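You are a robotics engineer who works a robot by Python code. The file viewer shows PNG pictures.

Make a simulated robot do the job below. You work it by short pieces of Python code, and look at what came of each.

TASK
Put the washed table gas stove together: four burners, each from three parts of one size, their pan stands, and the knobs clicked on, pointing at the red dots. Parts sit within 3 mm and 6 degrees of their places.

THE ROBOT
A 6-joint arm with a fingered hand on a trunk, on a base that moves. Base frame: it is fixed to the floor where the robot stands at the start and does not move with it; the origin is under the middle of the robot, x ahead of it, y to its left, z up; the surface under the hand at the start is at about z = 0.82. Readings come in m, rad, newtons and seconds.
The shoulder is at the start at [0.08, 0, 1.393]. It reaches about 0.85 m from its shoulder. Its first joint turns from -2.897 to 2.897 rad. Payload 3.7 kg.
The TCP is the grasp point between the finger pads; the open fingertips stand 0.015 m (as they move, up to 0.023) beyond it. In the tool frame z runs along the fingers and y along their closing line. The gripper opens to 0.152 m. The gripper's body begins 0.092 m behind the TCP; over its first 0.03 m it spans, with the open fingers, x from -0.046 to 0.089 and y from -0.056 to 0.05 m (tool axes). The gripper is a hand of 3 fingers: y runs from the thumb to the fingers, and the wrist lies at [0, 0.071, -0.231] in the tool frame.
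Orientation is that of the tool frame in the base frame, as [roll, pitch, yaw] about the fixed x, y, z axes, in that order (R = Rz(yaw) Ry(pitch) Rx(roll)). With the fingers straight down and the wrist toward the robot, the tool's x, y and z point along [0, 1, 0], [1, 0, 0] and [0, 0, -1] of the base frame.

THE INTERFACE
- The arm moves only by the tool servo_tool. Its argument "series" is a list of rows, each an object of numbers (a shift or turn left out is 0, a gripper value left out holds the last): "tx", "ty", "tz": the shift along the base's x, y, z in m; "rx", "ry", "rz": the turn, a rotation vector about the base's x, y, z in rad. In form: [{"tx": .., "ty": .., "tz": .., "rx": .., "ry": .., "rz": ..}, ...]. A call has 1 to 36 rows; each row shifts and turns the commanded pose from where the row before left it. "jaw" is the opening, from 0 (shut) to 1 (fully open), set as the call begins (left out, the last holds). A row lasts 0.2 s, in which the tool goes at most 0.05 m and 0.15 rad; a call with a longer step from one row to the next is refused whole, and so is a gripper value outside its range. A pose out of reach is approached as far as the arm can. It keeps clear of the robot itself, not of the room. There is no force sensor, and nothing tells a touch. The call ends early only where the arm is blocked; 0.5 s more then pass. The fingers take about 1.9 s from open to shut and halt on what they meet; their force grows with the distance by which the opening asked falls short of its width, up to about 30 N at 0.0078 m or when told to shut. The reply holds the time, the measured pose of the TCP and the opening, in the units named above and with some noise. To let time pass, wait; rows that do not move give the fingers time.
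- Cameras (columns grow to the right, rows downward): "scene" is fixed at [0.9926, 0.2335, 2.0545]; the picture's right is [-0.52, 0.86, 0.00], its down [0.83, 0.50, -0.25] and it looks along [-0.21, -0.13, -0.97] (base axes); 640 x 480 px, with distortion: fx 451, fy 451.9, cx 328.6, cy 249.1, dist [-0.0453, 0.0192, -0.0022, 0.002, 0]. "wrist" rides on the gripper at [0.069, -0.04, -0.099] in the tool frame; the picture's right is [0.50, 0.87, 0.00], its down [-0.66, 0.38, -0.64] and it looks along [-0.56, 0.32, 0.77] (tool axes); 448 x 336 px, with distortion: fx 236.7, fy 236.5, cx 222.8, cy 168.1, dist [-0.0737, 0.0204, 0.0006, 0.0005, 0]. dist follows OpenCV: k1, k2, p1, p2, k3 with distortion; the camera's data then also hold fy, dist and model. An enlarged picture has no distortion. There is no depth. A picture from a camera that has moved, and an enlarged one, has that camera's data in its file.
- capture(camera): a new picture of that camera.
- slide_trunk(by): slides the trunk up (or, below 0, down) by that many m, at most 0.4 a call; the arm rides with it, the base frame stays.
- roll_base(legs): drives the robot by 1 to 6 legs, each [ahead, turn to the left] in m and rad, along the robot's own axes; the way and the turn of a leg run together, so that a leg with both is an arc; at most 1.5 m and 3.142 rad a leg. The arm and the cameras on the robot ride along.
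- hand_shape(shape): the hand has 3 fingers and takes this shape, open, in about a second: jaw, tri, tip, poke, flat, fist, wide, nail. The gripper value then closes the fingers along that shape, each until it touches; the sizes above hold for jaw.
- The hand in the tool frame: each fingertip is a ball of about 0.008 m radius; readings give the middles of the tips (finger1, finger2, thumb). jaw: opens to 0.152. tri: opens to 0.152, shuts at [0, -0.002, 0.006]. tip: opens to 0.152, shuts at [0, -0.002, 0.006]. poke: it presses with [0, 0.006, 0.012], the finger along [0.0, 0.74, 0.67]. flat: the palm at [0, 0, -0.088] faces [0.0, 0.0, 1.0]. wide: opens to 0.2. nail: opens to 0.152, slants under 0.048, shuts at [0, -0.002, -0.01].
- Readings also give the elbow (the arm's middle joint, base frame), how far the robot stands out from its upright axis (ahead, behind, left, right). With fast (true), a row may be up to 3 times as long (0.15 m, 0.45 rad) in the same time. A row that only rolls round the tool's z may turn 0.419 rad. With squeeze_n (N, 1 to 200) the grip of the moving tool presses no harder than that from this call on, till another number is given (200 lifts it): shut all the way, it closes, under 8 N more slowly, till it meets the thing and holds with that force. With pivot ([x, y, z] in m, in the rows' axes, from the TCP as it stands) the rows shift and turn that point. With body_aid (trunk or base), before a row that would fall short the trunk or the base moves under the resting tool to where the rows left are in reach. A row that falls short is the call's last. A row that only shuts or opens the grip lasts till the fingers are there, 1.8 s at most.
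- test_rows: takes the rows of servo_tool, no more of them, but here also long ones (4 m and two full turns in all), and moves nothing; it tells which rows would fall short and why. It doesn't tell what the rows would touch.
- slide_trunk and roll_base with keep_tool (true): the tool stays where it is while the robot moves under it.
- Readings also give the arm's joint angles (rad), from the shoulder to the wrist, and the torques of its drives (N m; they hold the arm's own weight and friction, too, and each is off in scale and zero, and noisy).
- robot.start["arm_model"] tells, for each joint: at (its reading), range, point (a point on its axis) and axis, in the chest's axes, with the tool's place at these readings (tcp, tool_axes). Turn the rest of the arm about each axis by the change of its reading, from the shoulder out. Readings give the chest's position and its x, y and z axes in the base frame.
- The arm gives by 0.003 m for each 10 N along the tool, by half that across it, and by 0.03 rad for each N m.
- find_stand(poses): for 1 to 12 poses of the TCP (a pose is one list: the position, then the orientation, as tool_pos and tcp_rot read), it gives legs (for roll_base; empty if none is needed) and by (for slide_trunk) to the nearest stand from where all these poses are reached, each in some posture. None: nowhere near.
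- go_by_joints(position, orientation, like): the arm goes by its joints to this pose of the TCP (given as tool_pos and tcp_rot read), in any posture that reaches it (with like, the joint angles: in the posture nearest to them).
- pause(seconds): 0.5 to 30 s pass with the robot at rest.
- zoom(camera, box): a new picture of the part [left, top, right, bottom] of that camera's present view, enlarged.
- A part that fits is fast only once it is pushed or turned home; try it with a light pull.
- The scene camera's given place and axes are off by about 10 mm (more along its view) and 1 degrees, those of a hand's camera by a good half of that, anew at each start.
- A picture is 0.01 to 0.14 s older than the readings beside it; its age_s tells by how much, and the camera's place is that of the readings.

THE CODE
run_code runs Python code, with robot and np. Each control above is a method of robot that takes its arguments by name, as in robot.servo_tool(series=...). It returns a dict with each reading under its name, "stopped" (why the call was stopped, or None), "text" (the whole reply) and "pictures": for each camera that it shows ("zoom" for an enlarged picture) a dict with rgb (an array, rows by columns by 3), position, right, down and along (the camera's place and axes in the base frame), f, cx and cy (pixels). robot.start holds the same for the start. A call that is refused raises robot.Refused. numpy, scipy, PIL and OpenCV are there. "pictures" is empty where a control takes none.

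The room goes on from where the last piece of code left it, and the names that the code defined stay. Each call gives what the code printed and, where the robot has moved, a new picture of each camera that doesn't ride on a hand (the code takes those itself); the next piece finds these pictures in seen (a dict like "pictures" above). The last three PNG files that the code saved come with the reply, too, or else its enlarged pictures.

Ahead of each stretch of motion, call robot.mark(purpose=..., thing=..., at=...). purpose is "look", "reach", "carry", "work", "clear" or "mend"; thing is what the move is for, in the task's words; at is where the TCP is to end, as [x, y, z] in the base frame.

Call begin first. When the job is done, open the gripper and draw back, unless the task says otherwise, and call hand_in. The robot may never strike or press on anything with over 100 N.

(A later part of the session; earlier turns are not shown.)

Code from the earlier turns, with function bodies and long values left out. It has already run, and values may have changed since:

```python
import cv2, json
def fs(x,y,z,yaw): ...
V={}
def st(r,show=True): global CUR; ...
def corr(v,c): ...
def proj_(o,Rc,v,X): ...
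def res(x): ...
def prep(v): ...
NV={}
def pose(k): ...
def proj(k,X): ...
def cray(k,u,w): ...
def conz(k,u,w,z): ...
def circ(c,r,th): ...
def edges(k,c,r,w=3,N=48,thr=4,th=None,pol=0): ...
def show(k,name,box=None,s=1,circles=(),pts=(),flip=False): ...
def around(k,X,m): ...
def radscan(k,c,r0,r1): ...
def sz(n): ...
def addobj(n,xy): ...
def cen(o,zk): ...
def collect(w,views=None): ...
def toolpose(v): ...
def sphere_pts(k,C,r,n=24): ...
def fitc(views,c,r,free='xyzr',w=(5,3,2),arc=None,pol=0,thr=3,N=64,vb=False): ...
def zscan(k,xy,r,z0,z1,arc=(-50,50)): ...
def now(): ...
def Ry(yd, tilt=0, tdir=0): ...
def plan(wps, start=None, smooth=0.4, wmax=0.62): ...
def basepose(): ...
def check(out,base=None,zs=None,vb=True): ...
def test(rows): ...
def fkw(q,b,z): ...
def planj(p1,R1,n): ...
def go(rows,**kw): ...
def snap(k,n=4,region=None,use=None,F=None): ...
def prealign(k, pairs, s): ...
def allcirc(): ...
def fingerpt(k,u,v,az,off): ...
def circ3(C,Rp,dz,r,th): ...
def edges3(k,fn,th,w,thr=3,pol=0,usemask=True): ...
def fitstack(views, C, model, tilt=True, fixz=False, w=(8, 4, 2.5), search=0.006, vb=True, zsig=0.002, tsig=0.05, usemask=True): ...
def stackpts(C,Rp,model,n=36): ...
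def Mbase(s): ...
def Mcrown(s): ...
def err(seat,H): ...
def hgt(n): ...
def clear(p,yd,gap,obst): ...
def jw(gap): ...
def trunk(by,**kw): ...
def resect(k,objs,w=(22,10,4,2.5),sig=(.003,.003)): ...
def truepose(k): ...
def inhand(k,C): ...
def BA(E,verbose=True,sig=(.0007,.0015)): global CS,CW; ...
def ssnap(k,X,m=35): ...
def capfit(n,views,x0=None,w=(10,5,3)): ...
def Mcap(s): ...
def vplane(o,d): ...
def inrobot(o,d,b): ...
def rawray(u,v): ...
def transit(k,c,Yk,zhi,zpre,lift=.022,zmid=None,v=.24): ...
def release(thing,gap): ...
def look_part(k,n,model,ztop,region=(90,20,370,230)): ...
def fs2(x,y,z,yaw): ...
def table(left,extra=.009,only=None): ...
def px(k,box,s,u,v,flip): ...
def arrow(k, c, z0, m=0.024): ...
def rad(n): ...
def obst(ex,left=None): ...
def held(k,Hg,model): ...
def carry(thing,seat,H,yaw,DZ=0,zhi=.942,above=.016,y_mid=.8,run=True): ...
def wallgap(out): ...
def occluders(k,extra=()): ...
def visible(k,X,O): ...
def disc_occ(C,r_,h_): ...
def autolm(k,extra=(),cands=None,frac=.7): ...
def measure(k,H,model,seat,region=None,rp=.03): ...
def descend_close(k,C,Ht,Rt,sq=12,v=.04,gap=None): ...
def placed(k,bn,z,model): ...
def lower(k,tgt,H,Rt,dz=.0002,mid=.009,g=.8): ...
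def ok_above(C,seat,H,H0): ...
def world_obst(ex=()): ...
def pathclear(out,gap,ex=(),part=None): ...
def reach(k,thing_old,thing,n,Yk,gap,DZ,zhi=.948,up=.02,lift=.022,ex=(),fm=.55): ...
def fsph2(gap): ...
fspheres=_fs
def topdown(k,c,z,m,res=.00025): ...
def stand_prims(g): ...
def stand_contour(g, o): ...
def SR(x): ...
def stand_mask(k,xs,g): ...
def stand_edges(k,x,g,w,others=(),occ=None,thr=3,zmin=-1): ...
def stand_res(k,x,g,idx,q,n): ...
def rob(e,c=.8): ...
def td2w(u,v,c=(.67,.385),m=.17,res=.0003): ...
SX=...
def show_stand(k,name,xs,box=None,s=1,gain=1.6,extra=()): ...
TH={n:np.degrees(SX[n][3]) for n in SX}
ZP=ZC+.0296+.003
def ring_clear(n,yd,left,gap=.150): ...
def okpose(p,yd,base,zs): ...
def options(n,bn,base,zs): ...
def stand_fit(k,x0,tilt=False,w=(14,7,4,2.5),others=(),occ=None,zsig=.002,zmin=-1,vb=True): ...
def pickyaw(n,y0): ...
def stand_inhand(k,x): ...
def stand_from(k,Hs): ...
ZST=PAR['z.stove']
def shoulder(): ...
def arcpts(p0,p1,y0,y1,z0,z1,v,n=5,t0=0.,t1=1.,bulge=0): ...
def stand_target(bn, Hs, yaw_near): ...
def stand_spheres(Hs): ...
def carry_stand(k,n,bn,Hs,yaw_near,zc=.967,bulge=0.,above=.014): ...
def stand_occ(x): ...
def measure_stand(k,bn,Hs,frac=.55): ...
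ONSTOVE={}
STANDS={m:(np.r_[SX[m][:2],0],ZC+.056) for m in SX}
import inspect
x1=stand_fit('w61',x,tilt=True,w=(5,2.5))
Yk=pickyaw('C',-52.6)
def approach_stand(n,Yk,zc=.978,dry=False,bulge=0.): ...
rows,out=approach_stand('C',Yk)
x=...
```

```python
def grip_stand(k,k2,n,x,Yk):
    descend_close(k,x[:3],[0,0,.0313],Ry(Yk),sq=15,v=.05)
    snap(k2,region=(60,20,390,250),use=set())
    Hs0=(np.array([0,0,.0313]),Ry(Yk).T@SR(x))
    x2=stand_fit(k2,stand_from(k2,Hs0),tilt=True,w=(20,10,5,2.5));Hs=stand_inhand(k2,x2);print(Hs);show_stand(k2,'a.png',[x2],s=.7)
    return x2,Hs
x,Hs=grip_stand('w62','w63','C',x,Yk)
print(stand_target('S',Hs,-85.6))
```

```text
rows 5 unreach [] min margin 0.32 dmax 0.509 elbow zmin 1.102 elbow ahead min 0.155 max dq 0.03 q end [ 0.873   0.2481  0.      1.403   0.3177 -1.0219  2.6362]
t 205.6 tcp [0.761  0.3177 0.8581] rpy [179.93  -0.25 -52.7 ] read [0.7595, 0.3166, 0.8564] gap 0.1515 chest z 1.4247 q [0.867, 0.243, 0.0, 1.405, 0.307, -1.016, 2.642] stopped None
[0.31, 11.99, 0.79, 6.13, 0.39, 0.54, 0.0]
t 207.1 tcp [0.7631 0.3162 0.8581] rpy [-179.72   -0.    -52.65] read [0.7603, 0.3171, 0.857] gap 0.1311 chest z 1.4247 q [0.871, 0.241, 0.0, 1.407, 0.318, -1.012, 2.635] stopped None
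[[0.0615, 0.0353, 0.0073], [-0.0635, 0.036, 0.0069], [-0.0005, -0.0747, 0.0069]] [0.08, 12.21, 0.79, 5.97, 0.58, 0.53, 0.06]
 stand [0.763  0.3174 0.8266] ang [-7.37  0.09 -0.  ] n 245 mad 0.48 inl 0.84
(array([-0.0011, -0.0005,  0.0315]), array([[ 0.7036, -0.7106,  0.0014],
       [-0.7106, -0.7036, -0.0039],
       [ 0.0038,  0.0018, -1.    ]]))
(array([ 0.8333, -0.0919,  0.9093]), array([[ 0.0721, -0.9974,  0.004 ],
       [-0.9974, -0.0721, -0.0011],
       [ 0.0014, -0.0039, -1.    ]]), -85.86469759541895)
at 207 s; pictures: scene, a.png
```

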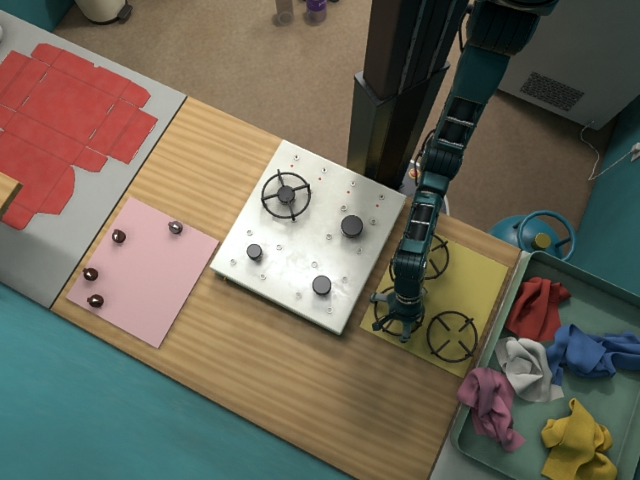

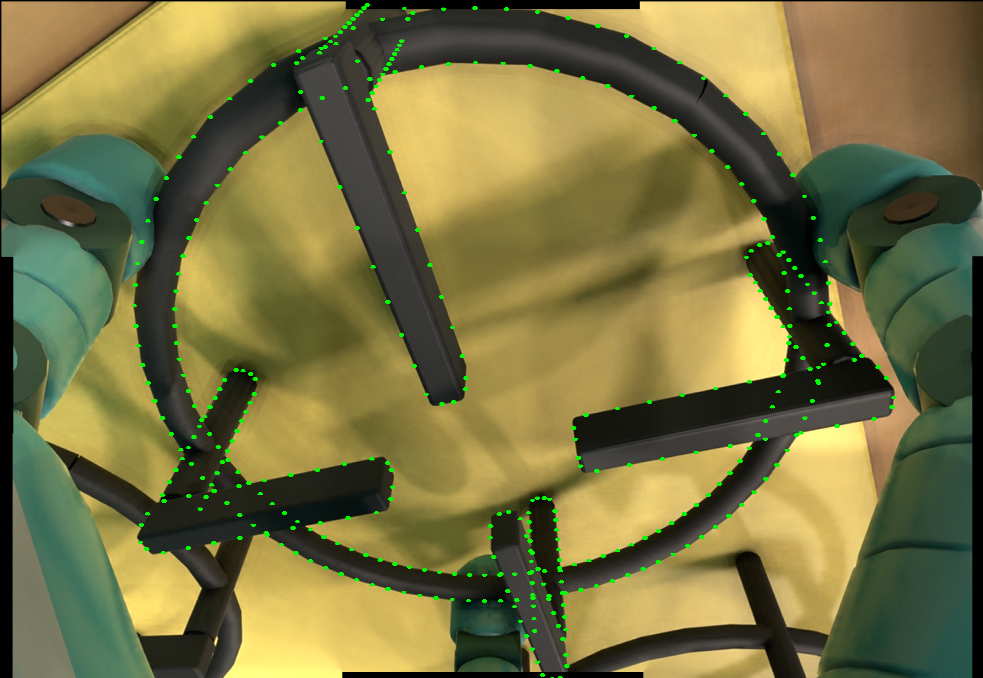

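```python
ok=carry_stand('w63','C','S',Hs,-85.9)
if ok:
    STANDS.pop('C');SX.pop('C')
    x,Hs,er=measure_stand('w64','S',Hs)
```

```text
rows 18 unreach [] min margin 0.29 dmax 0.581 elbow zmin 1.102 elbow ahead min 0.051 max dq 0.09 q end [ 1.6871  0.7268  0.      0.8273  0.4824 -1.02    2.3385]
TEST every row is in reach
fingertips at the last pose, as now bent (base frame): [[0.8, -0.154, 0.916], [0.79, -0.031, 0.916], [0.905, -0.085, 0.916]]
path (0.0076, 'stove') yaw -85.86469759541895
t 211.3 tcp [ 0.8317 -0.0917  0.9226] rpy [179.84   0.09 -85.65] read [0.8308, -0.0911, 0.9222] gap 0.1293 chest z 1.4247 q [1.688, 0.721, 0.0, 0.834, 0.48, -1.026, 2.337] stopped None
 landmarks ['Ld', 'M1c', 'M2a', 'M2d', 'Sa', 'Sb', 'Sc', 'Sd']
 resect shift mm [1.13 0.18 0.93] rot mrad [ 0.38 -0.68 -0.01] n 313 mad 0.27
 stand [ 0.8334 -0.0903  0.8921] ang [-40.23   0.15   0.83] n 261 mad 0.48 inl 0.85
 in hand [-0.0011 -0.0006  0.0314] feet-socket mm
 [[-0.12  0.95 13.47]
 [-0.69  0.83 13.82]
 [-0.6   0.22 15.13]
 [-0.04  0.35 14.78]]
at 211 s; pictures: scene, a.png
```

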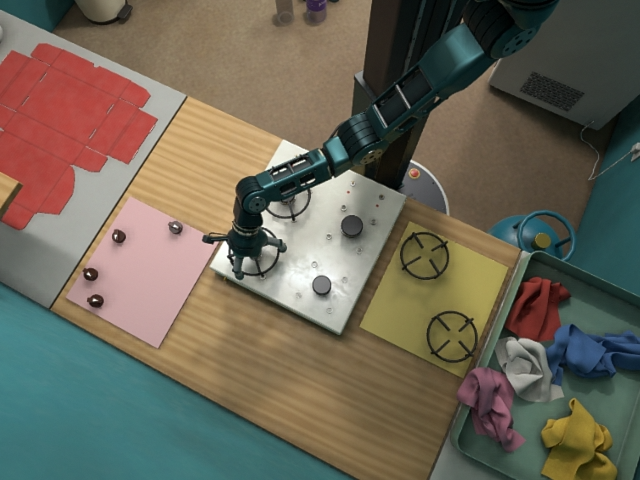

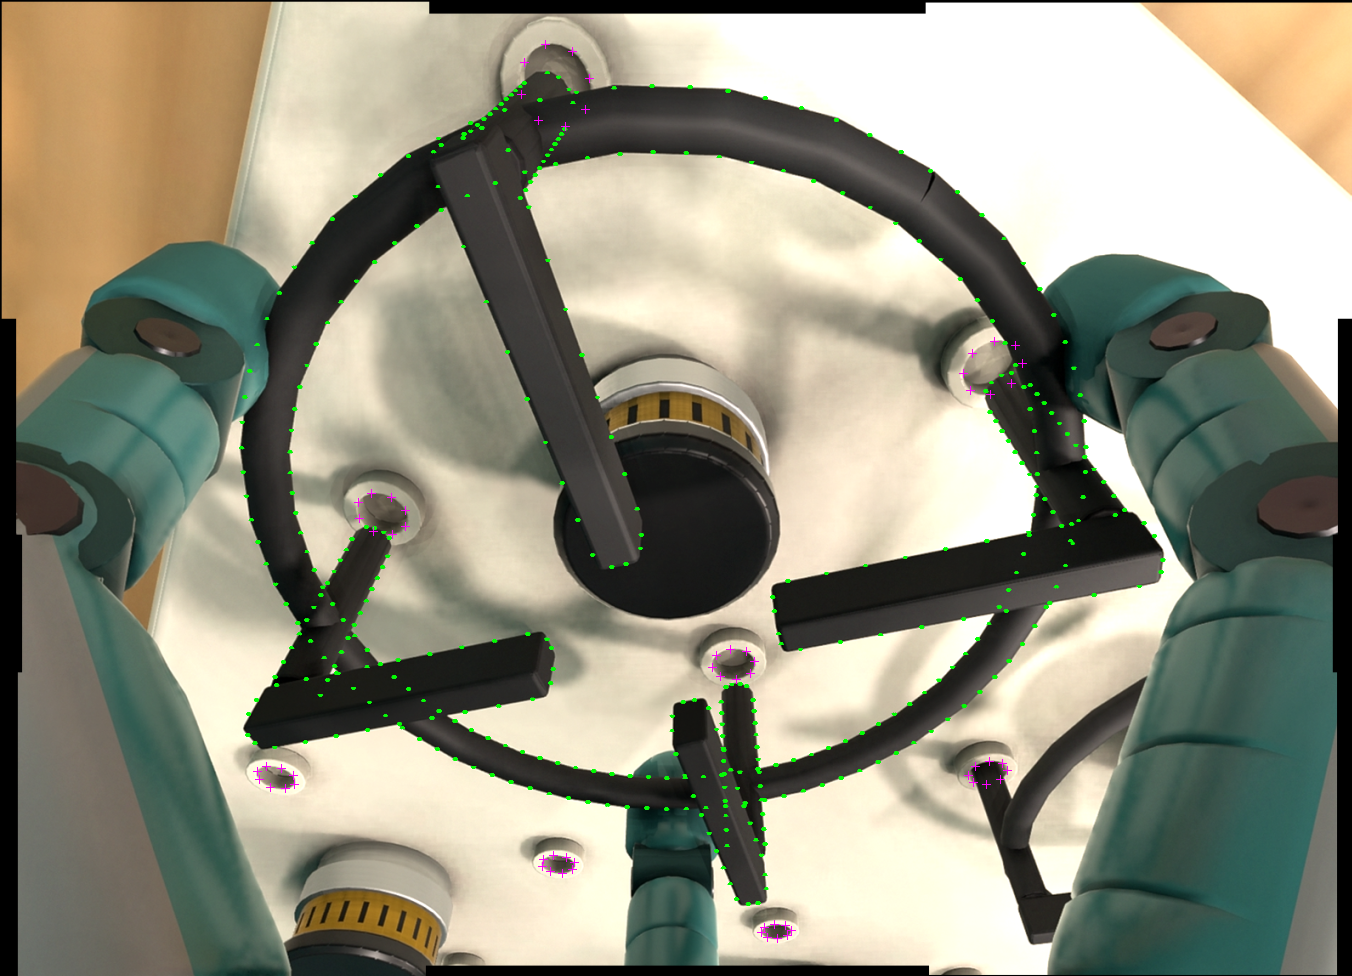

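```python
def seat_stand(k,k2,bn,Hs,yn):
    tp,Rt,y=stand_target(bn,Hs,yn);print(tp,y)
    robot.mark(purpose='carry',thing='pan stand',at=[float(a) for a in tp])
    r=lower(k,cen(bn,ZST),Hs[0],Rt,dz=.0008,mid=.009,g=.8)
    return measure_stand(k2,bn,Hs)
x,Hs2,er=seat_stand('w64','w65','S',Hs,-85.9)
```

```text
[ 0.8329 -0.0919  0.9092] -85.99565322214202
t 212.6 tcp [ 0.8326 -0.0924  0.9111] rpy [-179.17   -0.34  -86.15] read [0.8298, -0.0901, 0.9091] gap 0.1292 chest z 1.4247 q [1.689, 0.71, 0.0, 0.799, 0.503, -0.97, 2.307] stopped None
[0.36, 20.32, 0.81, 6.07, 0.65, 0.45, 0.07]
 landmarks ['M1c', 'M2a', 'M2d', 'Sc']
 resect shift mm [-0.07  0.66 -0.5 ] rot mrad [ 1.88 -0.47  1.07] n 163 mad 0.29
 stand [ 0.8334 -0.0905  0.8794] ang [-40.66  -0.03  -0.09] n 252 mad 0.49 inl 0.83
 in hand [-0.0012 -0.0005  0.0313] feet-socket mm
 [[-0.37  0.31  1.69]
 [-0.26  0.25  1.62]
 [-0.23  0.33  1.48]
 [-0.35  0.4   1.55]]
at 213 s; pictures: scene, a.png
```

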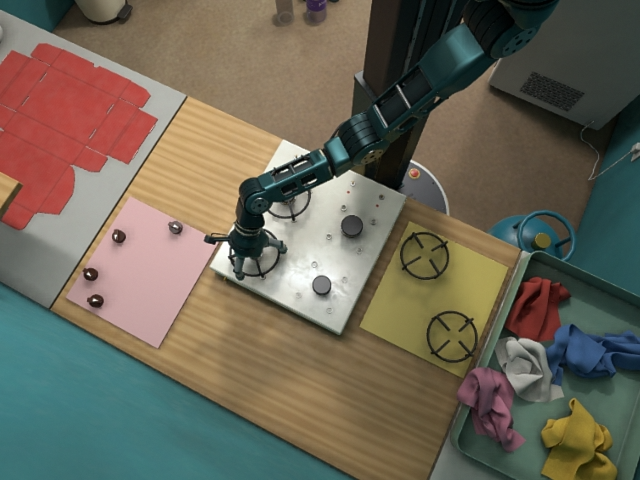

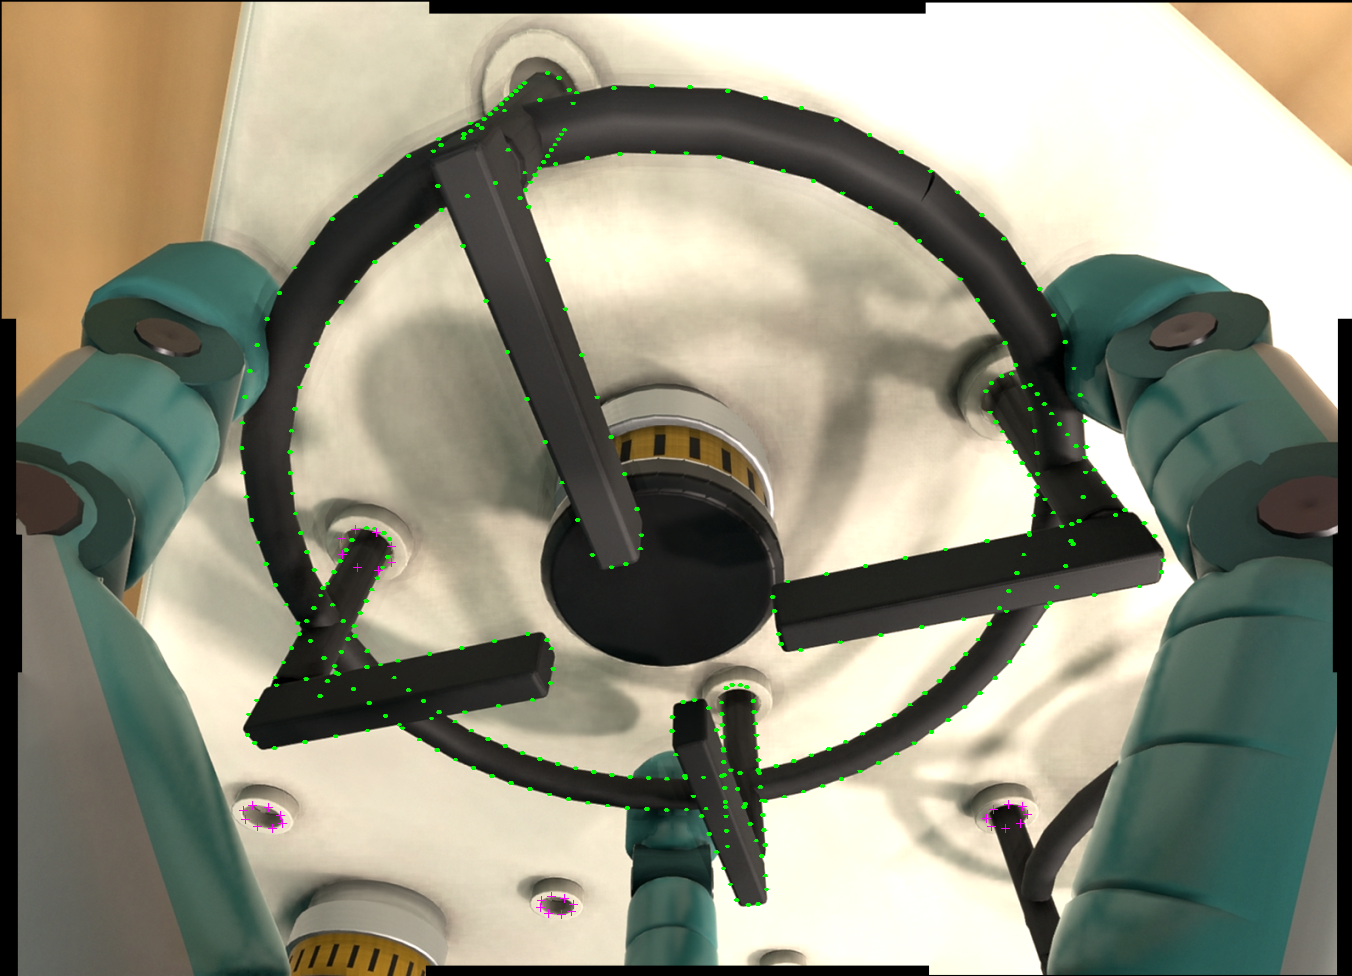

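```python
release('pan stand',.149)
ONSTOVE['S']=x.copy();STANDS['S']=(cen('S',0),0.934)
Yk=pickyaw('A',-44.5);print(Yk)
rows,out=approach_stand('A',Yk)
if now()[0][1]>.2:
    snap('w66',use=set())
    x=stand_fit('w66',SX['A'],others=[SX[m] for m in SX if m!='A']);show_stand('w66','a.png',[x],s=.6)
```

```text
t 213.9 tcp [ 0.8328 -0.0925  0.9109] rpy [-179.1    -0.38  -86.16] read [0.83, -0.0902, 0.9089] gap 0.15 chest z 1.4247 q [1.689, 0.71, 0.0, 0.798, 0.504, -0.967, 2.306] stopped None
-44.55427346985823
rows 18 unreach [] min margin 0.29 dmax 0.585 elbow zmin 1.082 elbow ahead min 0.050 max dq 0.15 q end [ 0.7919 -0.2267  0.      2.0626  0.3261 -1.2155  2.6402]
TEST every row is in reach
fingertips at the last pose, as now bent (base frame): [[0.613, 0.227, 0.881], [0.508, 0.327, 0.881], [0.649, 0.366, 0.881]]
path (0.0014, 'stS') (0.0119, 'stS') ring clear 0.06669345078631371 [ 0.8328 -0.0925  0.9359] [ 0.8327 -0.0894  0.9595]
t 217.9 tcp [0.5911 0.3057 0.8873] rpy [-179.94   -0.04  -44.49] read [0.5904, 0.3049, 0.8869] gap 0.1496 chest z 1.4247 q [0.784, -0.236, 0.0, 2.058, 0.323, -1.199, 2.642] stopped None
 stand [0.5921 0.305  0.8264] ang [-29.54   0.    -0.  ] n 300 mad 0.48 inl 0.85
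at 218 s; pictures: scene, a.png
```

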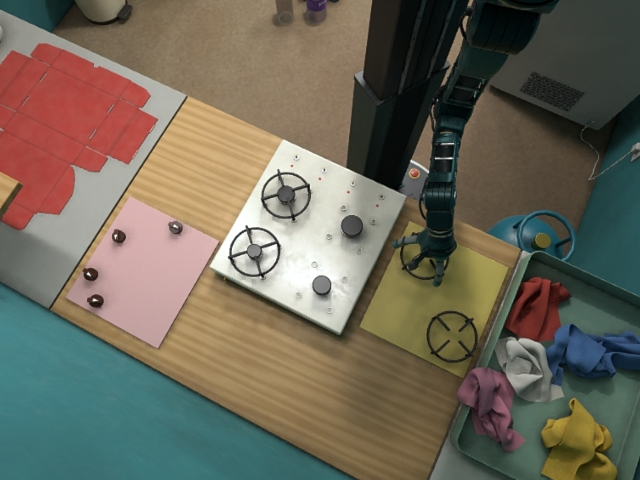

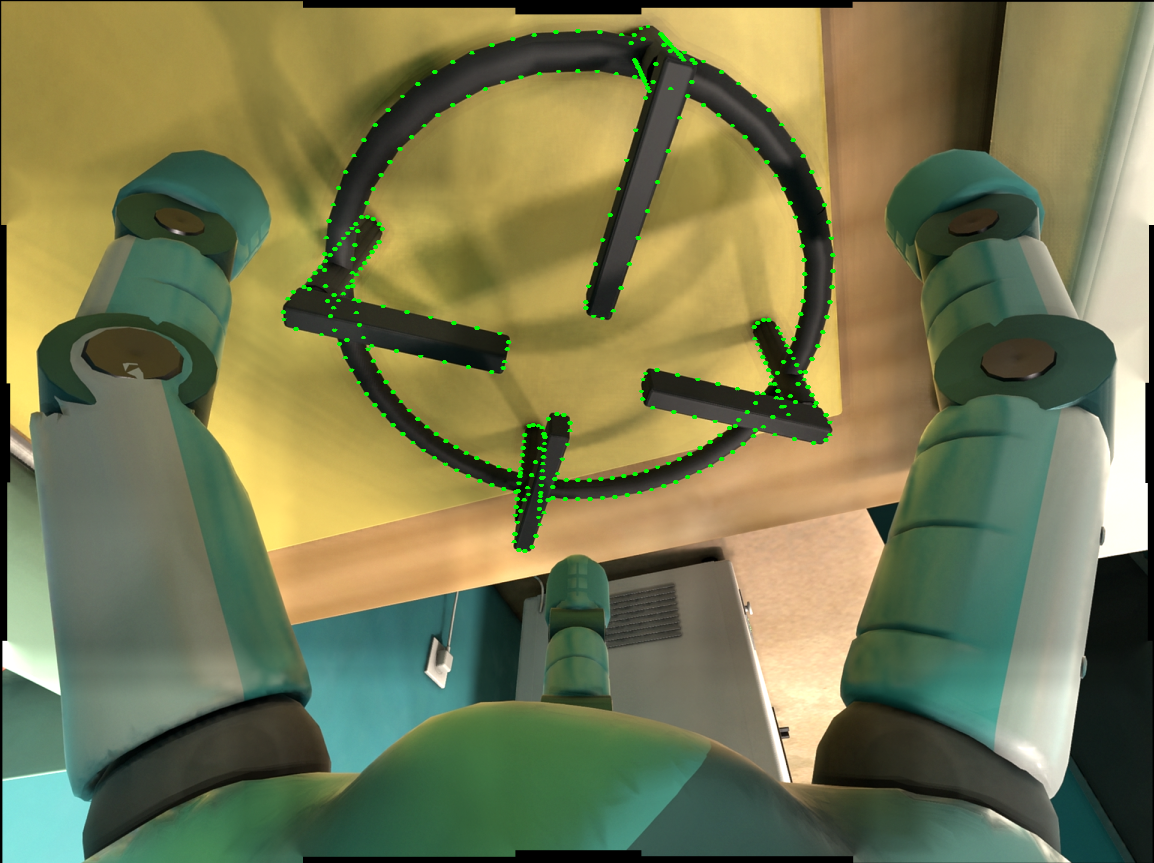

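```python
x,Hs=grip_stand('w66','w67','A',x,Yk)
print(stand_target('L',Hs,-55.6))
if np.linalg.norm(Hs[0]-[0,0,.0313])<.003 and abs(Hs[1][2,2])>.9995:
    ok=carry_stand('w67','A','L',Hs,-55.6)
    if ok:
        STANDS.pop('A');SX.pop('A')
        x,Hs,er=measure_stand('w68','L',Hs)
```

```text
rows 5 unreach [] min margin 0.36 dmax 0.402 elbow zmin 1.084 elbow ahead min 0.048 max dq 0.03 q end [ 0.7918 -0.2335  0.      1.9514  0.3429 -1.1039  2.5981]
t 219.2 tcp [0.5929 0.306  0.8586] rpy [179.92  -0.07 -44.49] read [0.5909, 0.3059, 0.8562] gap 0.1496 chest z 1.4247 q [0.787, -0.237, 0.0, 1.946, 0.34, -1.093, 2.599] stopped None
[0.66, 3.32, 0.74, 5.89, 0.45, 0.53, 0.04]
t 221.0 tcp [0.5931 0.3047 0.8574] rpy [-179.82   -0.02  -44.48] read [0.5909, 0.306, 0.8562] gap 0.1297 chest z 1.4247 q [0.789, -0.239, 0.0, 1.948, 0.344, -1.091, 2.595] stopped None
[[0.0628, 0.0365, 0.0073], [-0.0613, 0.0354, 0.0059], [0.0005, -0.073, 0.0063]] [0.72, 2.59, 0.72, 6.39, 0.44, 0.58, -0.03]
 stand [0.5931 0.304  0.8267] ang [-29.35  -0.05   0.18] n 237 mad 0.53 inl 0.84
(array([0.0005, 0.0005, 0.0308]), array([[ 0.9654, -0.2609,  0.002 ],
       [-0.2609, -0.9653, -0.006 ],
       [ 0.0035,  0.0052, -1.    ]]))
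(array([0.6388, 0.0955, 0.9086]), array([[ 0.5634, -0.8261,  0.006 ],
       [-0.8262, -0.5634,  0.0017],
       [ 0.002 , -0.006 , -1.    ]]), -55.70544928783387)
rows 14 unreach [] min margin 0.31 dmax 0.402 elbow zmin 1.082 elbow ahead min 0.049 max dq 0.15 q end [ 1.5969 -0.0308  0.      2.004   0.6131 -1.5958  2.1812]
TEST every row is in reach
fingertips at the last pose, as now bent (base frame): [[0.641, 0.023, 0.915], [0.572, 0.127, 0.916], [0.697, 0.137, 0.916]]
path (0.0076, 'stove') yaw -55.70544928783387
t 224.3 tcp [0.6396 0.097  0.9237] rpy [-179.72    0.06  -55.86] read [0.6369, 0.097, 0.9222] gap 0.1291 chest z 1.4247 q [1.595, -0.038, 0.0, 2.009, 0.611, -1.592, 2.182] stopped None
 landmarks ['La', 'Lb', 'Lc', 'd3', 'd4']
 resect shift mm [-0.72 -0.57  0.09] rot mrad [-0.57  0.02  0.55] n 208 mad 0.17
 stand [0.6391 0.0956 0.8929] ang [-40.6   -0.13   0.38] n 238 mad 0.47 inl 0.80
 in hand [0.0007 0.0004 0.0308] feet-socket mm
 [[ 0.3   0.87 14.86]
 [ 0.32  0.83 14.7 ]
 [ 0.32  0.88 15.32]
 [ 0.31  0.91 15.48]]
at 224 s; pictures: scene, a.png
```

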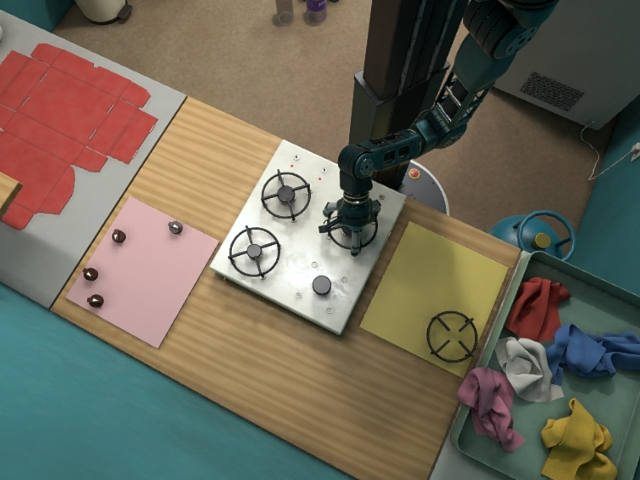

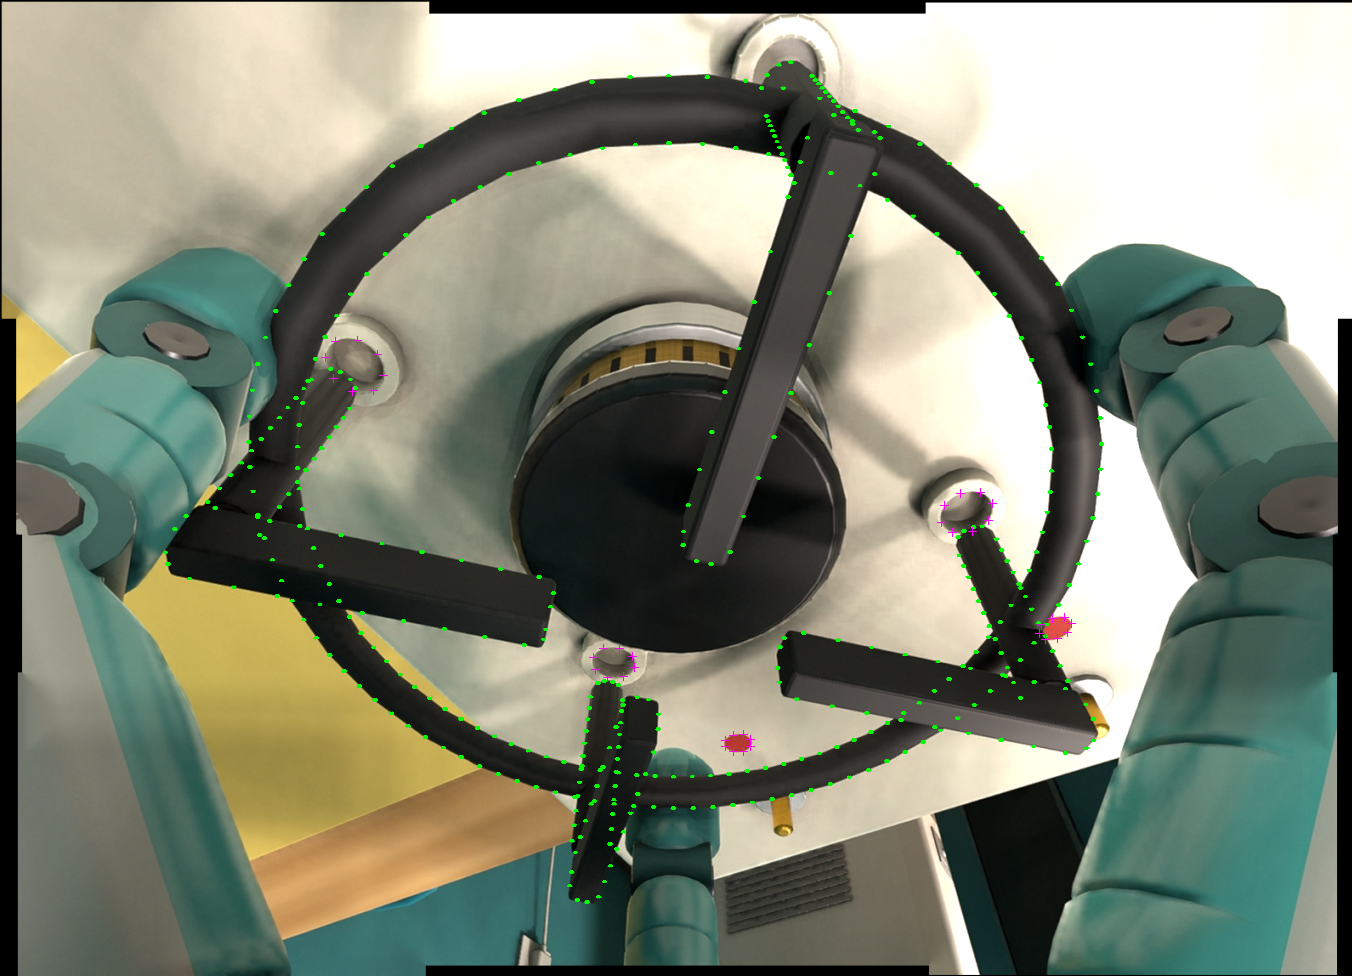

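```python
x,Hs2,er=seat_stand('w68','w69','L',Hs,-55.7)
```

```text
[0.6384 0.0954 0.9087] -55.80830717956048
t 225.6 tcp [0.6371 0.0951 0.911 ] rpy [-179.27   -0.04  -55.79] read [0.6365, 0.0962, 0.9084] gap 0.1291 chest z 1.4247 q [1.606, -0.052, 0.0, 1.965, 0.621, -1.546, 2.142] stopped None
[0.45, 5.71, 0.82, 6.09, 0.68, 0.35, 0.09]
 landmarks ['La', 'Lb', 'd3']
 resect shift mm [ 1.06  0.33 -0.77] rot mrad [ 0.11 -1.02 -1.07] n 74 mad 0.16
 stand [0.6388 0.0949 0.8795] ang [-40.61   0.03  -0.05] n 220 mad 0.50 inl 0.81
 in hand [0.0008 0.0004 0.0306] feet-socket mm
 [[-0.01  0.11  1.7 ]
 [ 0.04  0.08  1.74]
 [ 0.04  0.15  1.65]
 [-0.    0.17  1.62]]
at 226 s; pictures: scene, a.png
```

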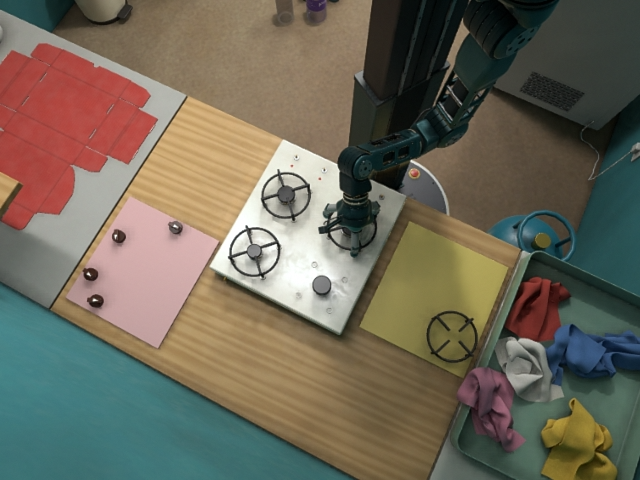

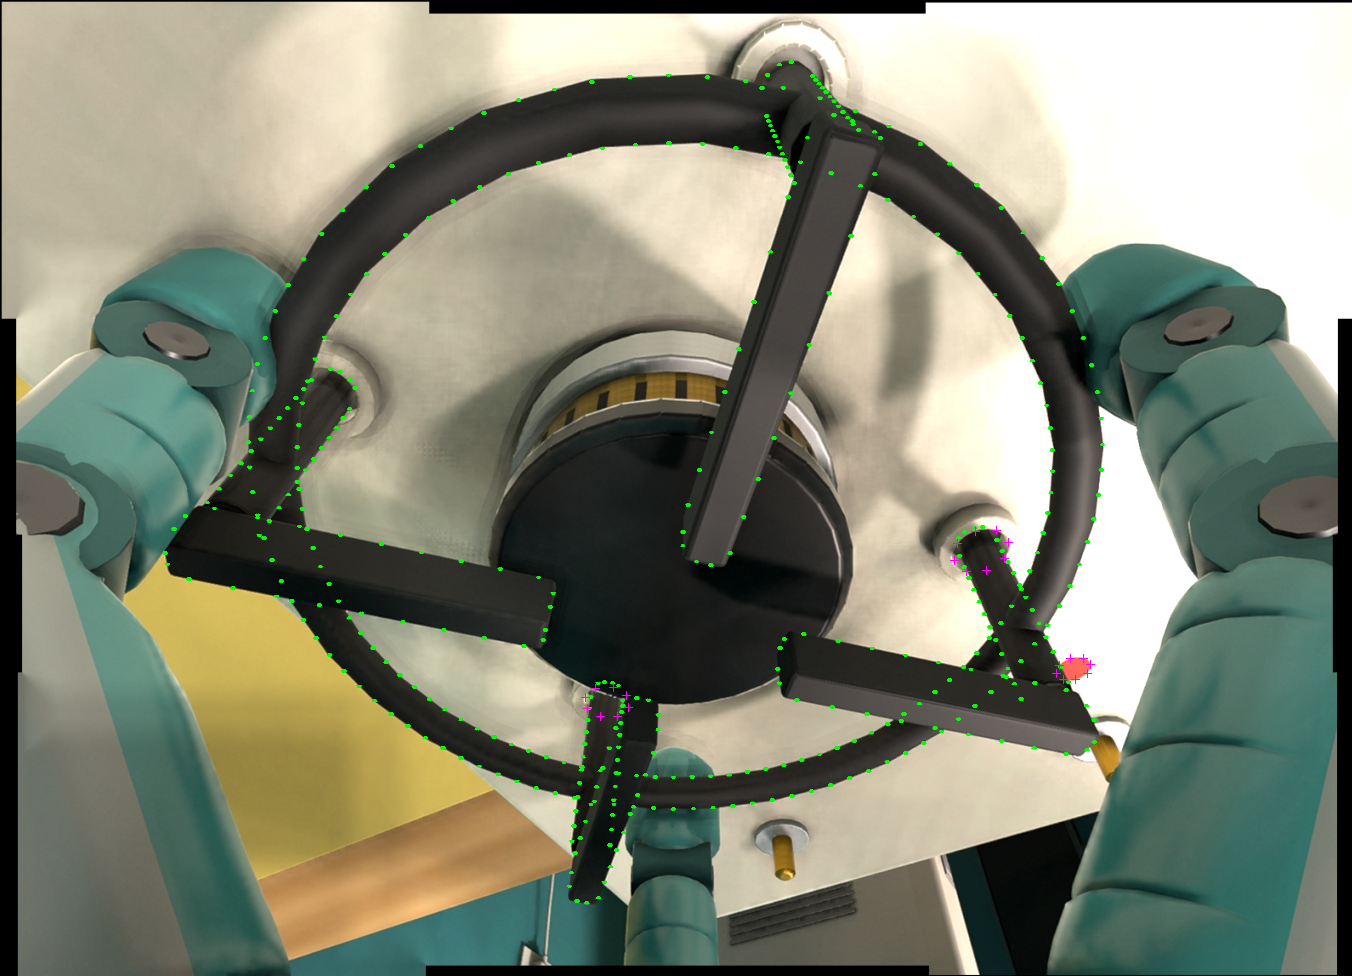

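```python
release('pan stand',.149)
ONSTOVE['L']=x.copy();STANDS['L']=(cen('L',0),0.934)
print(fspheres(.15))
z=robot.zoom(camera='scene',box=[400,240,560,440])
from PIL import Image
Image.fromarray(z['pictures']['zoom']['rgb']).save('a.png')
```

```text
t 226.9 tcp [0.6371 0.0951 0.9108] rpy [-179.26    0.01  -55.78] read [0.6366, 0.0961, 0.9083] gap 0.15 chest z 1.4247 q [1.606, -0.052, 0.0, 1.963, 0.621, -1.546, 2.142] stopped None
[[ 0.084   0.005   0.0105]
 [ 0.0821 -0.0013  0.0112]
 [ 0.0803 -0.0077  0.0118]
 [ 0.0784 -0.014   0.0125]
 [ 0.0784 -0.014   0.0125]
 [ 0.0752 -0.0247  0.0128]
 [ 0.072  -0.0353  0.0132]
 [ 0.0688 -0.046   0.0135]
 [ 0.0688 -0.046   0.0135]
 [ 0.0615 -0.064   0.0137]
 [ 0.0543 -0.082   0.0138]
 [ 0.047  -0.1     0.014 ]]
at 227 s; pictures: scene, a.png
```

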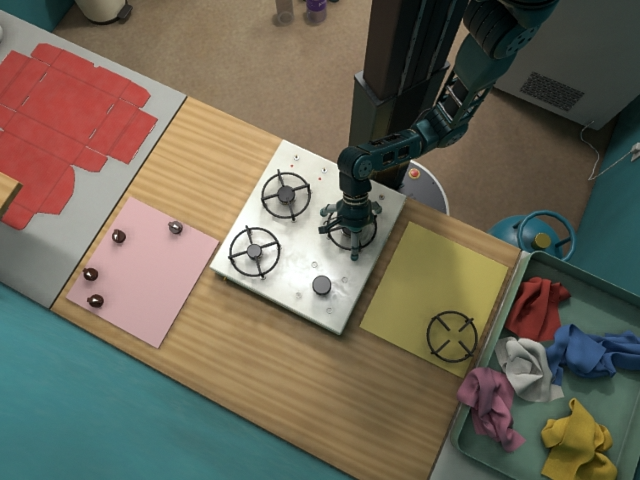

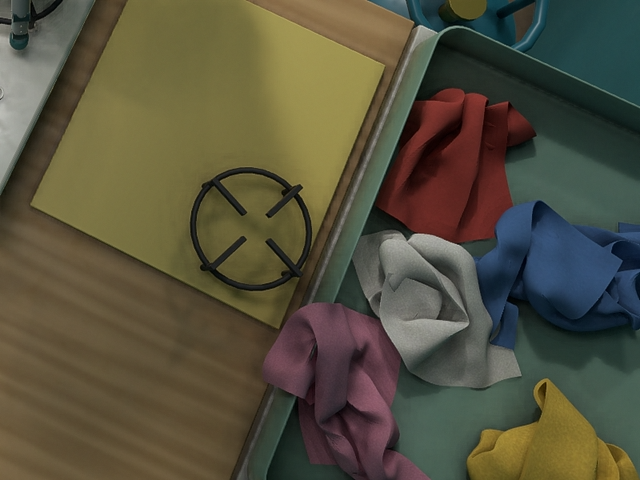

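```python
snap('s14',6,(405,265,525,430),use=set())
print(V['s14']['rgb'].shape,list(V))
ims=[]
for z_ in (.83,.87,.91):
    im=topdown('s14',(.78,.5),z_,.15,.0005).copy()
    for yd,col in ((-3.6,(255,0,0)),(26.4,(0,255,0)),(-33.6,(0,0,255))):
        for az in np.radians([yd-30,yd+90,yd+210]):
            P=SX['D'][:2]+.084*np.array([np.cos(az),np.sin(az)])
            cv2.circle(im,(int(300-(P[1]-.5)/.0005),int(300-(P[0]-.78)/.0005)),21,col,1)
    ims.append(im)
Image.fromarray(np.hstack(ims)).save('a.png')
show('w62','b.png',box=(0,600,900,1344),s=1)
show('w66','c.png',box=(0,300,900,1344),s=.8)
print(V['w62']['rgb'].shape)
```

```text
(1005, 735, 3) ['s0', 'w0', 'w1', 'w2', 'w3', 'w4', 'w5', 'w6', 'w7', 'w8', 'w9', 'w10', 'w11', 's1', 'w12', 'w13', 'w14', 's2', 'w15', 'w16', 'w17', 'w18', 'sx', 'w19', 's3', 'w20', 'w21', 'w22', 'w23', 's4', 'w24', 'w24b', 'sw', 'w25', 'w26', 'w27', 'w28', 's5', 'w29', 'w30', 'w31', 'w32', 'w33', 's6', 'w34', 'w35', 'w36', 'w37', 's7', 'w38', 'w39', 'w40', 'w41', 's8', 'w42', 'w43', 'w44', 'w45', 's9', 'w46', 'w47', 'w48', 'w49', 's10', 'w50', 'w51', 'w52', 'w53', 's11', 'w54', 'w55', 'w56', 's12', '_t', 'sb', 's13', 'w57', 'w58', 'w59', 'w60', 'w61', 'w62', 'w63', 'w64', 'w65', 'w66', 'w67', 'w68', 'w69', 's14']
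(1439, 1924, 3)
at 227 s; pictures: a.png, b.png, c.png
```

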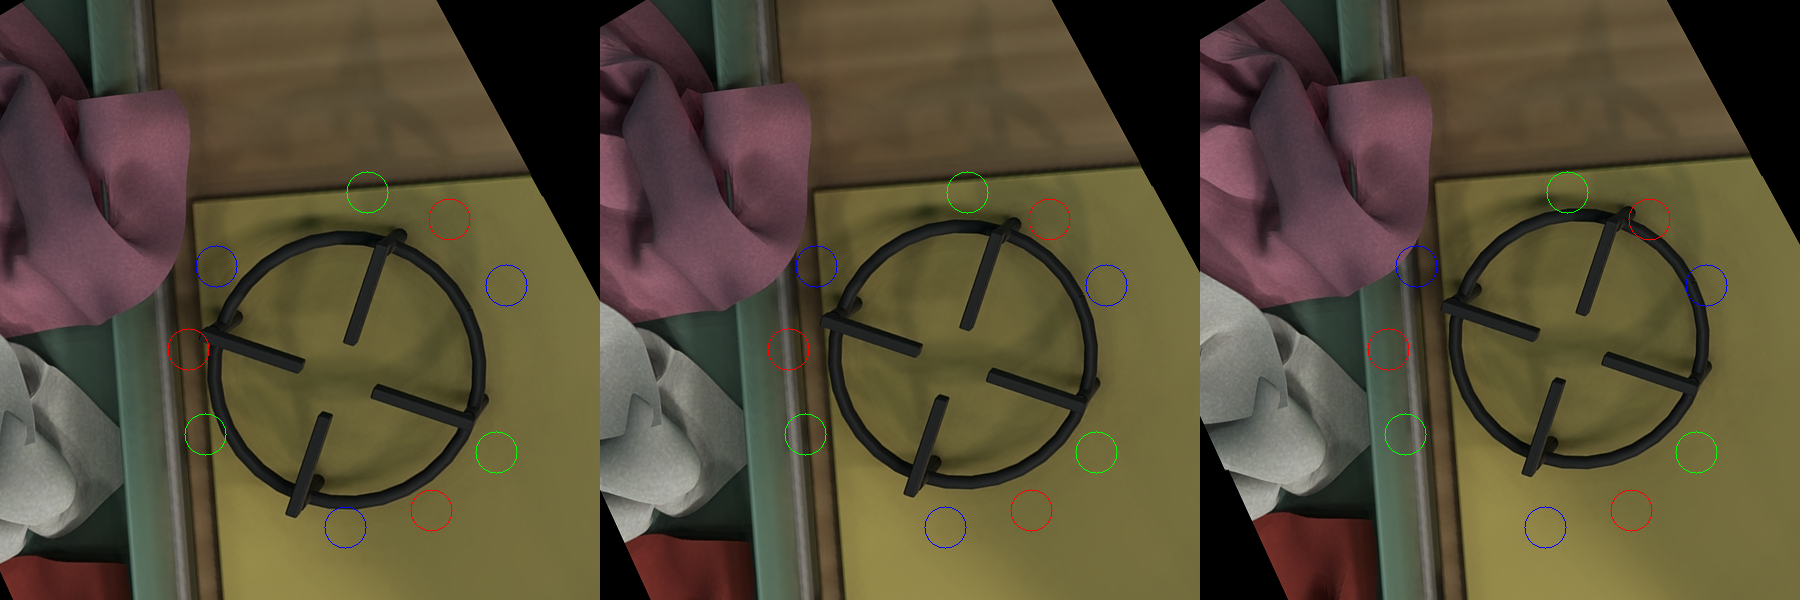

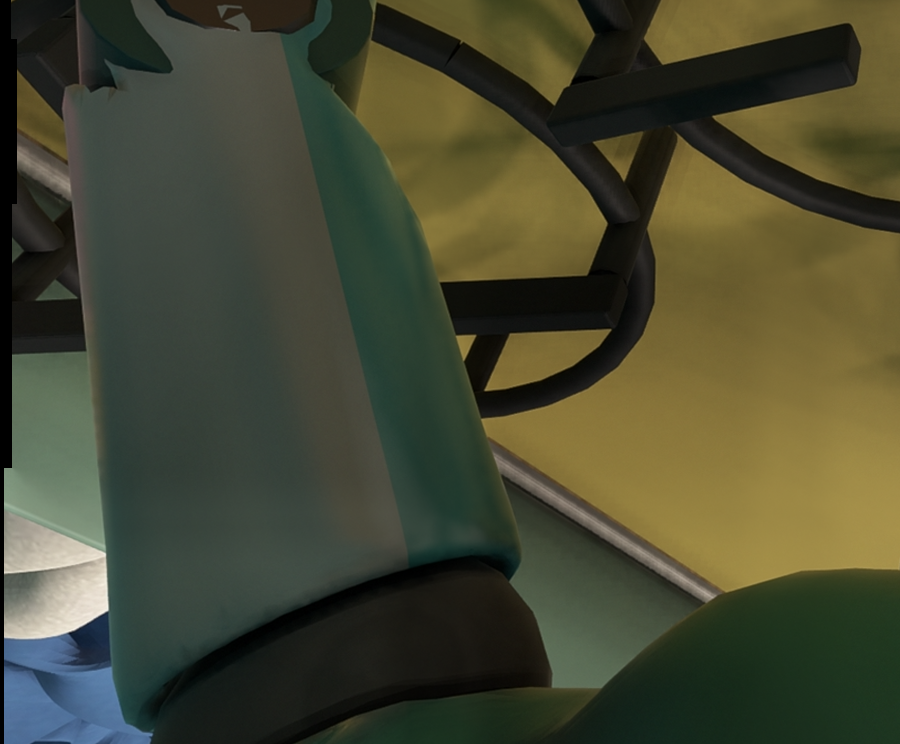

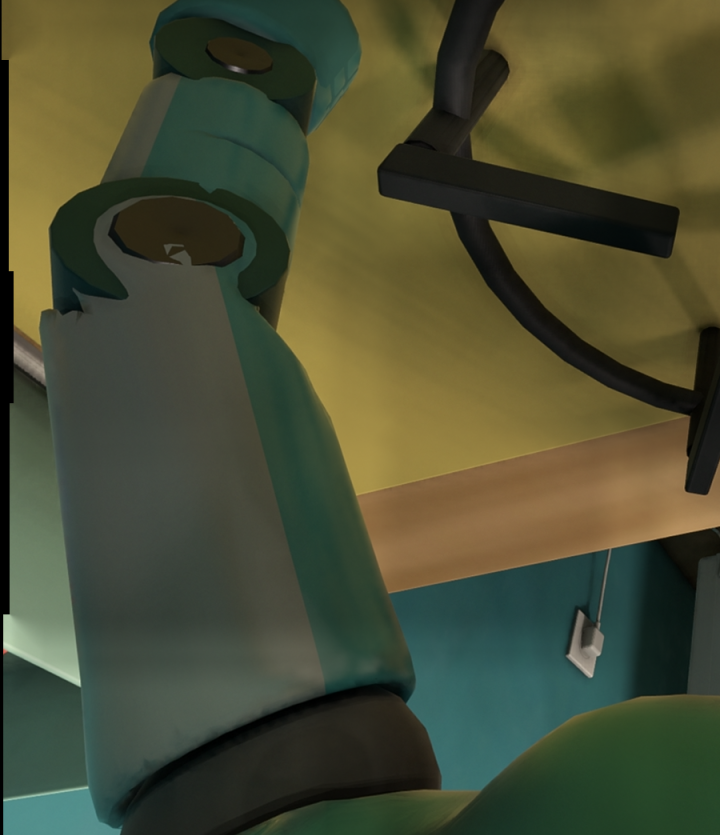

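```python
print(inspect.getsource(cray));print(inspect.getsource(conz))
a4=np.radians(4.4);vdir=np.array([-np.sin(a4),np.cos(a4)])
for z_ in (.86,.88,.89,.90,.91,.92,.93):
    o_=[]
    for k,qs in (('w62',[(5,1110),(105,1150)]),('w66',[(6,1106),(100,1157)])):
        for q in qs:
            P=conz(k,np.array(q,float),z_);o_.append((round(float(P[0]),3),round(float(P[:2]@vdir),4)))
    # scene: rim inner edge in the z=.91 top-down
    for col,row in ((155,500),(149,350),(113,10)):
        Pw=np.array([.78+(300-row)*.0005,.5+(300-col)*.0005,.91]);q=proj('s14',Pw);P=conz('s14',q,z_);o_.append((round(float(P[0]),3),round(float(P[:2]@vdir),4)))
    print(z_,o_)
print('D v',SX['D'][:2]@vdir)
```

```text
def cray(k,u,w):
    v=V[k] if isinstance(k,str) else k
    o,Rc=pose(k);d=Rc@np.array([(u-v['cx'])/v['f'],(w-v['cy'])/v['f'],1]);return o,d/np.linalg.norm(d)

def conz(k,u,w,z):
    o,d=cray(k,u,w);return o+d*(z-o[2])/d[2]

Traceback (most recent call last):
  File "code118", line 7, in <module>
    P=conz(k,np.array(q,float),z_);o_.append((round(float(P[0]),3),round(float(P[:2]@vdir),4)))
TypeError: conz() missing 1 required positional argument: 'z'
at 227 s; pictures: none, as the robot has not moved
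```

```python
for z_ in (.86,.88,.89,.90,.91,.92,.93):
    o_=[]
    for k,qs in (('w62',[(5,1110),(105,1150)]),('w66',[(6,1106),(100,1157)])):
        for q in qs:
            P=conz(k,*q,z_);o_.append((round(float(P[0]),3),round(float(P[:2]@vdir),4)))
    for col,row in ((155,500),(149,350),(113,10)):
        Pw=np.array([.78+(300-row)*.0005,.5+(300-col)*.0005,.91]);q=proj('s14',Pw);P=conz('s14',*q,z_);o_.append((round(float(P[0]),3),round(float(P[:2]@vdir),4)))
    print(z_,o_)
print('D v',SX['D'][:2]@vdir)
show('s14','a.png',box=(200,250,700,800),s=2)
```

```text
0.86 [(0.702, 0.5881), (0.674, 0.5863), (0.485, 0.5826), (0.451, 0.585), (0.667, 0.5345), (0.745, 0.5316), (0.922, 0.5367)]
0.88 [(0.722, 0.5336), (0.698, 0.5321), (0.512, 0.5305), (0.484, 0.5325), (0.672, 0.5282), (0.749, 0.5253), (0.923, 0.5304)]
0.89 [(0.732, 0.5063), (0.71, 0.505), (0.526, 0.5045), (0.5, 0.5063), (0.675, 0.525), (0.751, 0.5222), (0.924, 0.5272)]
0.9 [(0.742, 0.4791), (0.722, 0.4778), (0.54, 0.4784), (0.516, 0.4801), (0.677, 0.5218), (0.753, 0.519), (0.924, 0.524)]
0.91 [(0.752, 0.4518), (0.734, 0.4507), (0.554, 0.4524), (0.533, 0.4539), (0.68, 0.5186), (0.755, 0.5159), (0.925, 0.5208)]
0.92 [(0.762, 0.4246), (0.747, 0.4236), (0.567, 0.4263), (0.549, 0.4276), (0.683, 0.5155), (0.757, 0.5127), (0.926, 0.5176)]
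0.93 [(0.772, 0.3973), (0.759, 0.3964), (0.581, 0.4003), (0.565, 0.4014), (0.685, 0.5123), (0.759, 0.5096), (0.926, 0.5144)]
D v 0.4128220833040706
at 227 s; pictures: a.png
```

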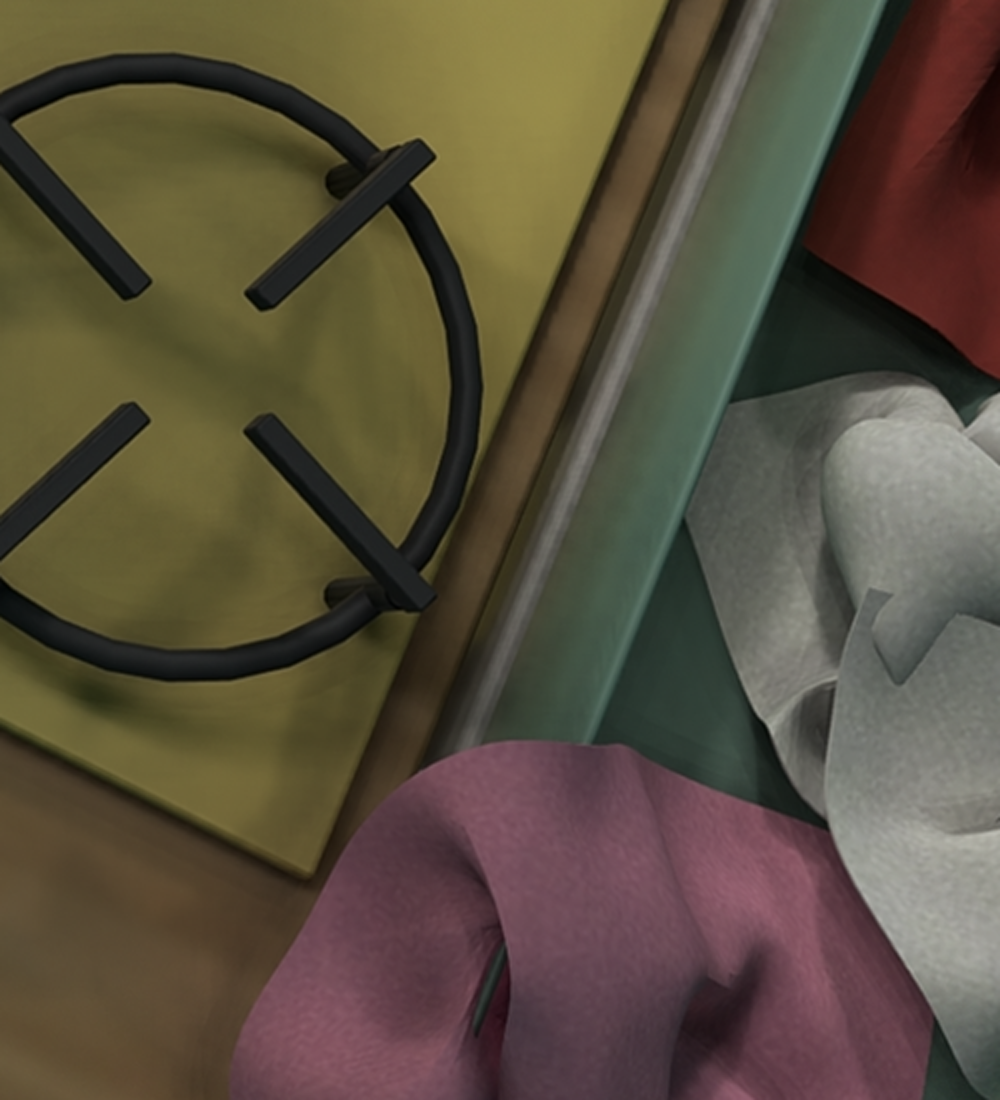

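```python
Yk=pickyaw('D',-3.6);print(Yk)
rows,out=approach_stand('D',Yk)
if now()[0][1]>.3:
    snap('w70',use=set())
    x=stand_fit('w70',SX['D']);show_stand('w70','a.png',[x],s=.6)
```

```text
-3.571532462726989
rows 16 unreach [] min margin 0.26 dmax 0.555 elbow zmin 1.082 elbow ahead min 0.079 max dq 0.13 q end [ 0.6222  0.5241  0.      1.0746  0.6187 -1.257   2.0179]
TEST every row is in reach
fingertips at the last pose, as now bent (base frame): [[0.818, 0.426, 0.88], [0.675, 0.435, 0.88], [0.754, 0.555, 0.88]]
path (0.0015, 'stL') (0.0111, 'stL') ring clear 9 [0.6371 0.0951 0.9362] [0.6396 0.0973 0.9602]
t 230.6 tcp [0.7503 0.4719 0.8874] rpy [179.79  -0.17  -3.8 ] read [0.7502, 0.4712, 0.8851] gap 0.1501 chest z 1.4247 q [0.618, 0.518, 0.0, 1.07, 0.614, -1.241, 2.018] stopped None
 stand [0.7504 0.4712 0.8278] ang [-18.55  -0.    -0.  ] n 317 mad 0.37 inl 0.92
at 231 s; pictures: scene, a.png
```

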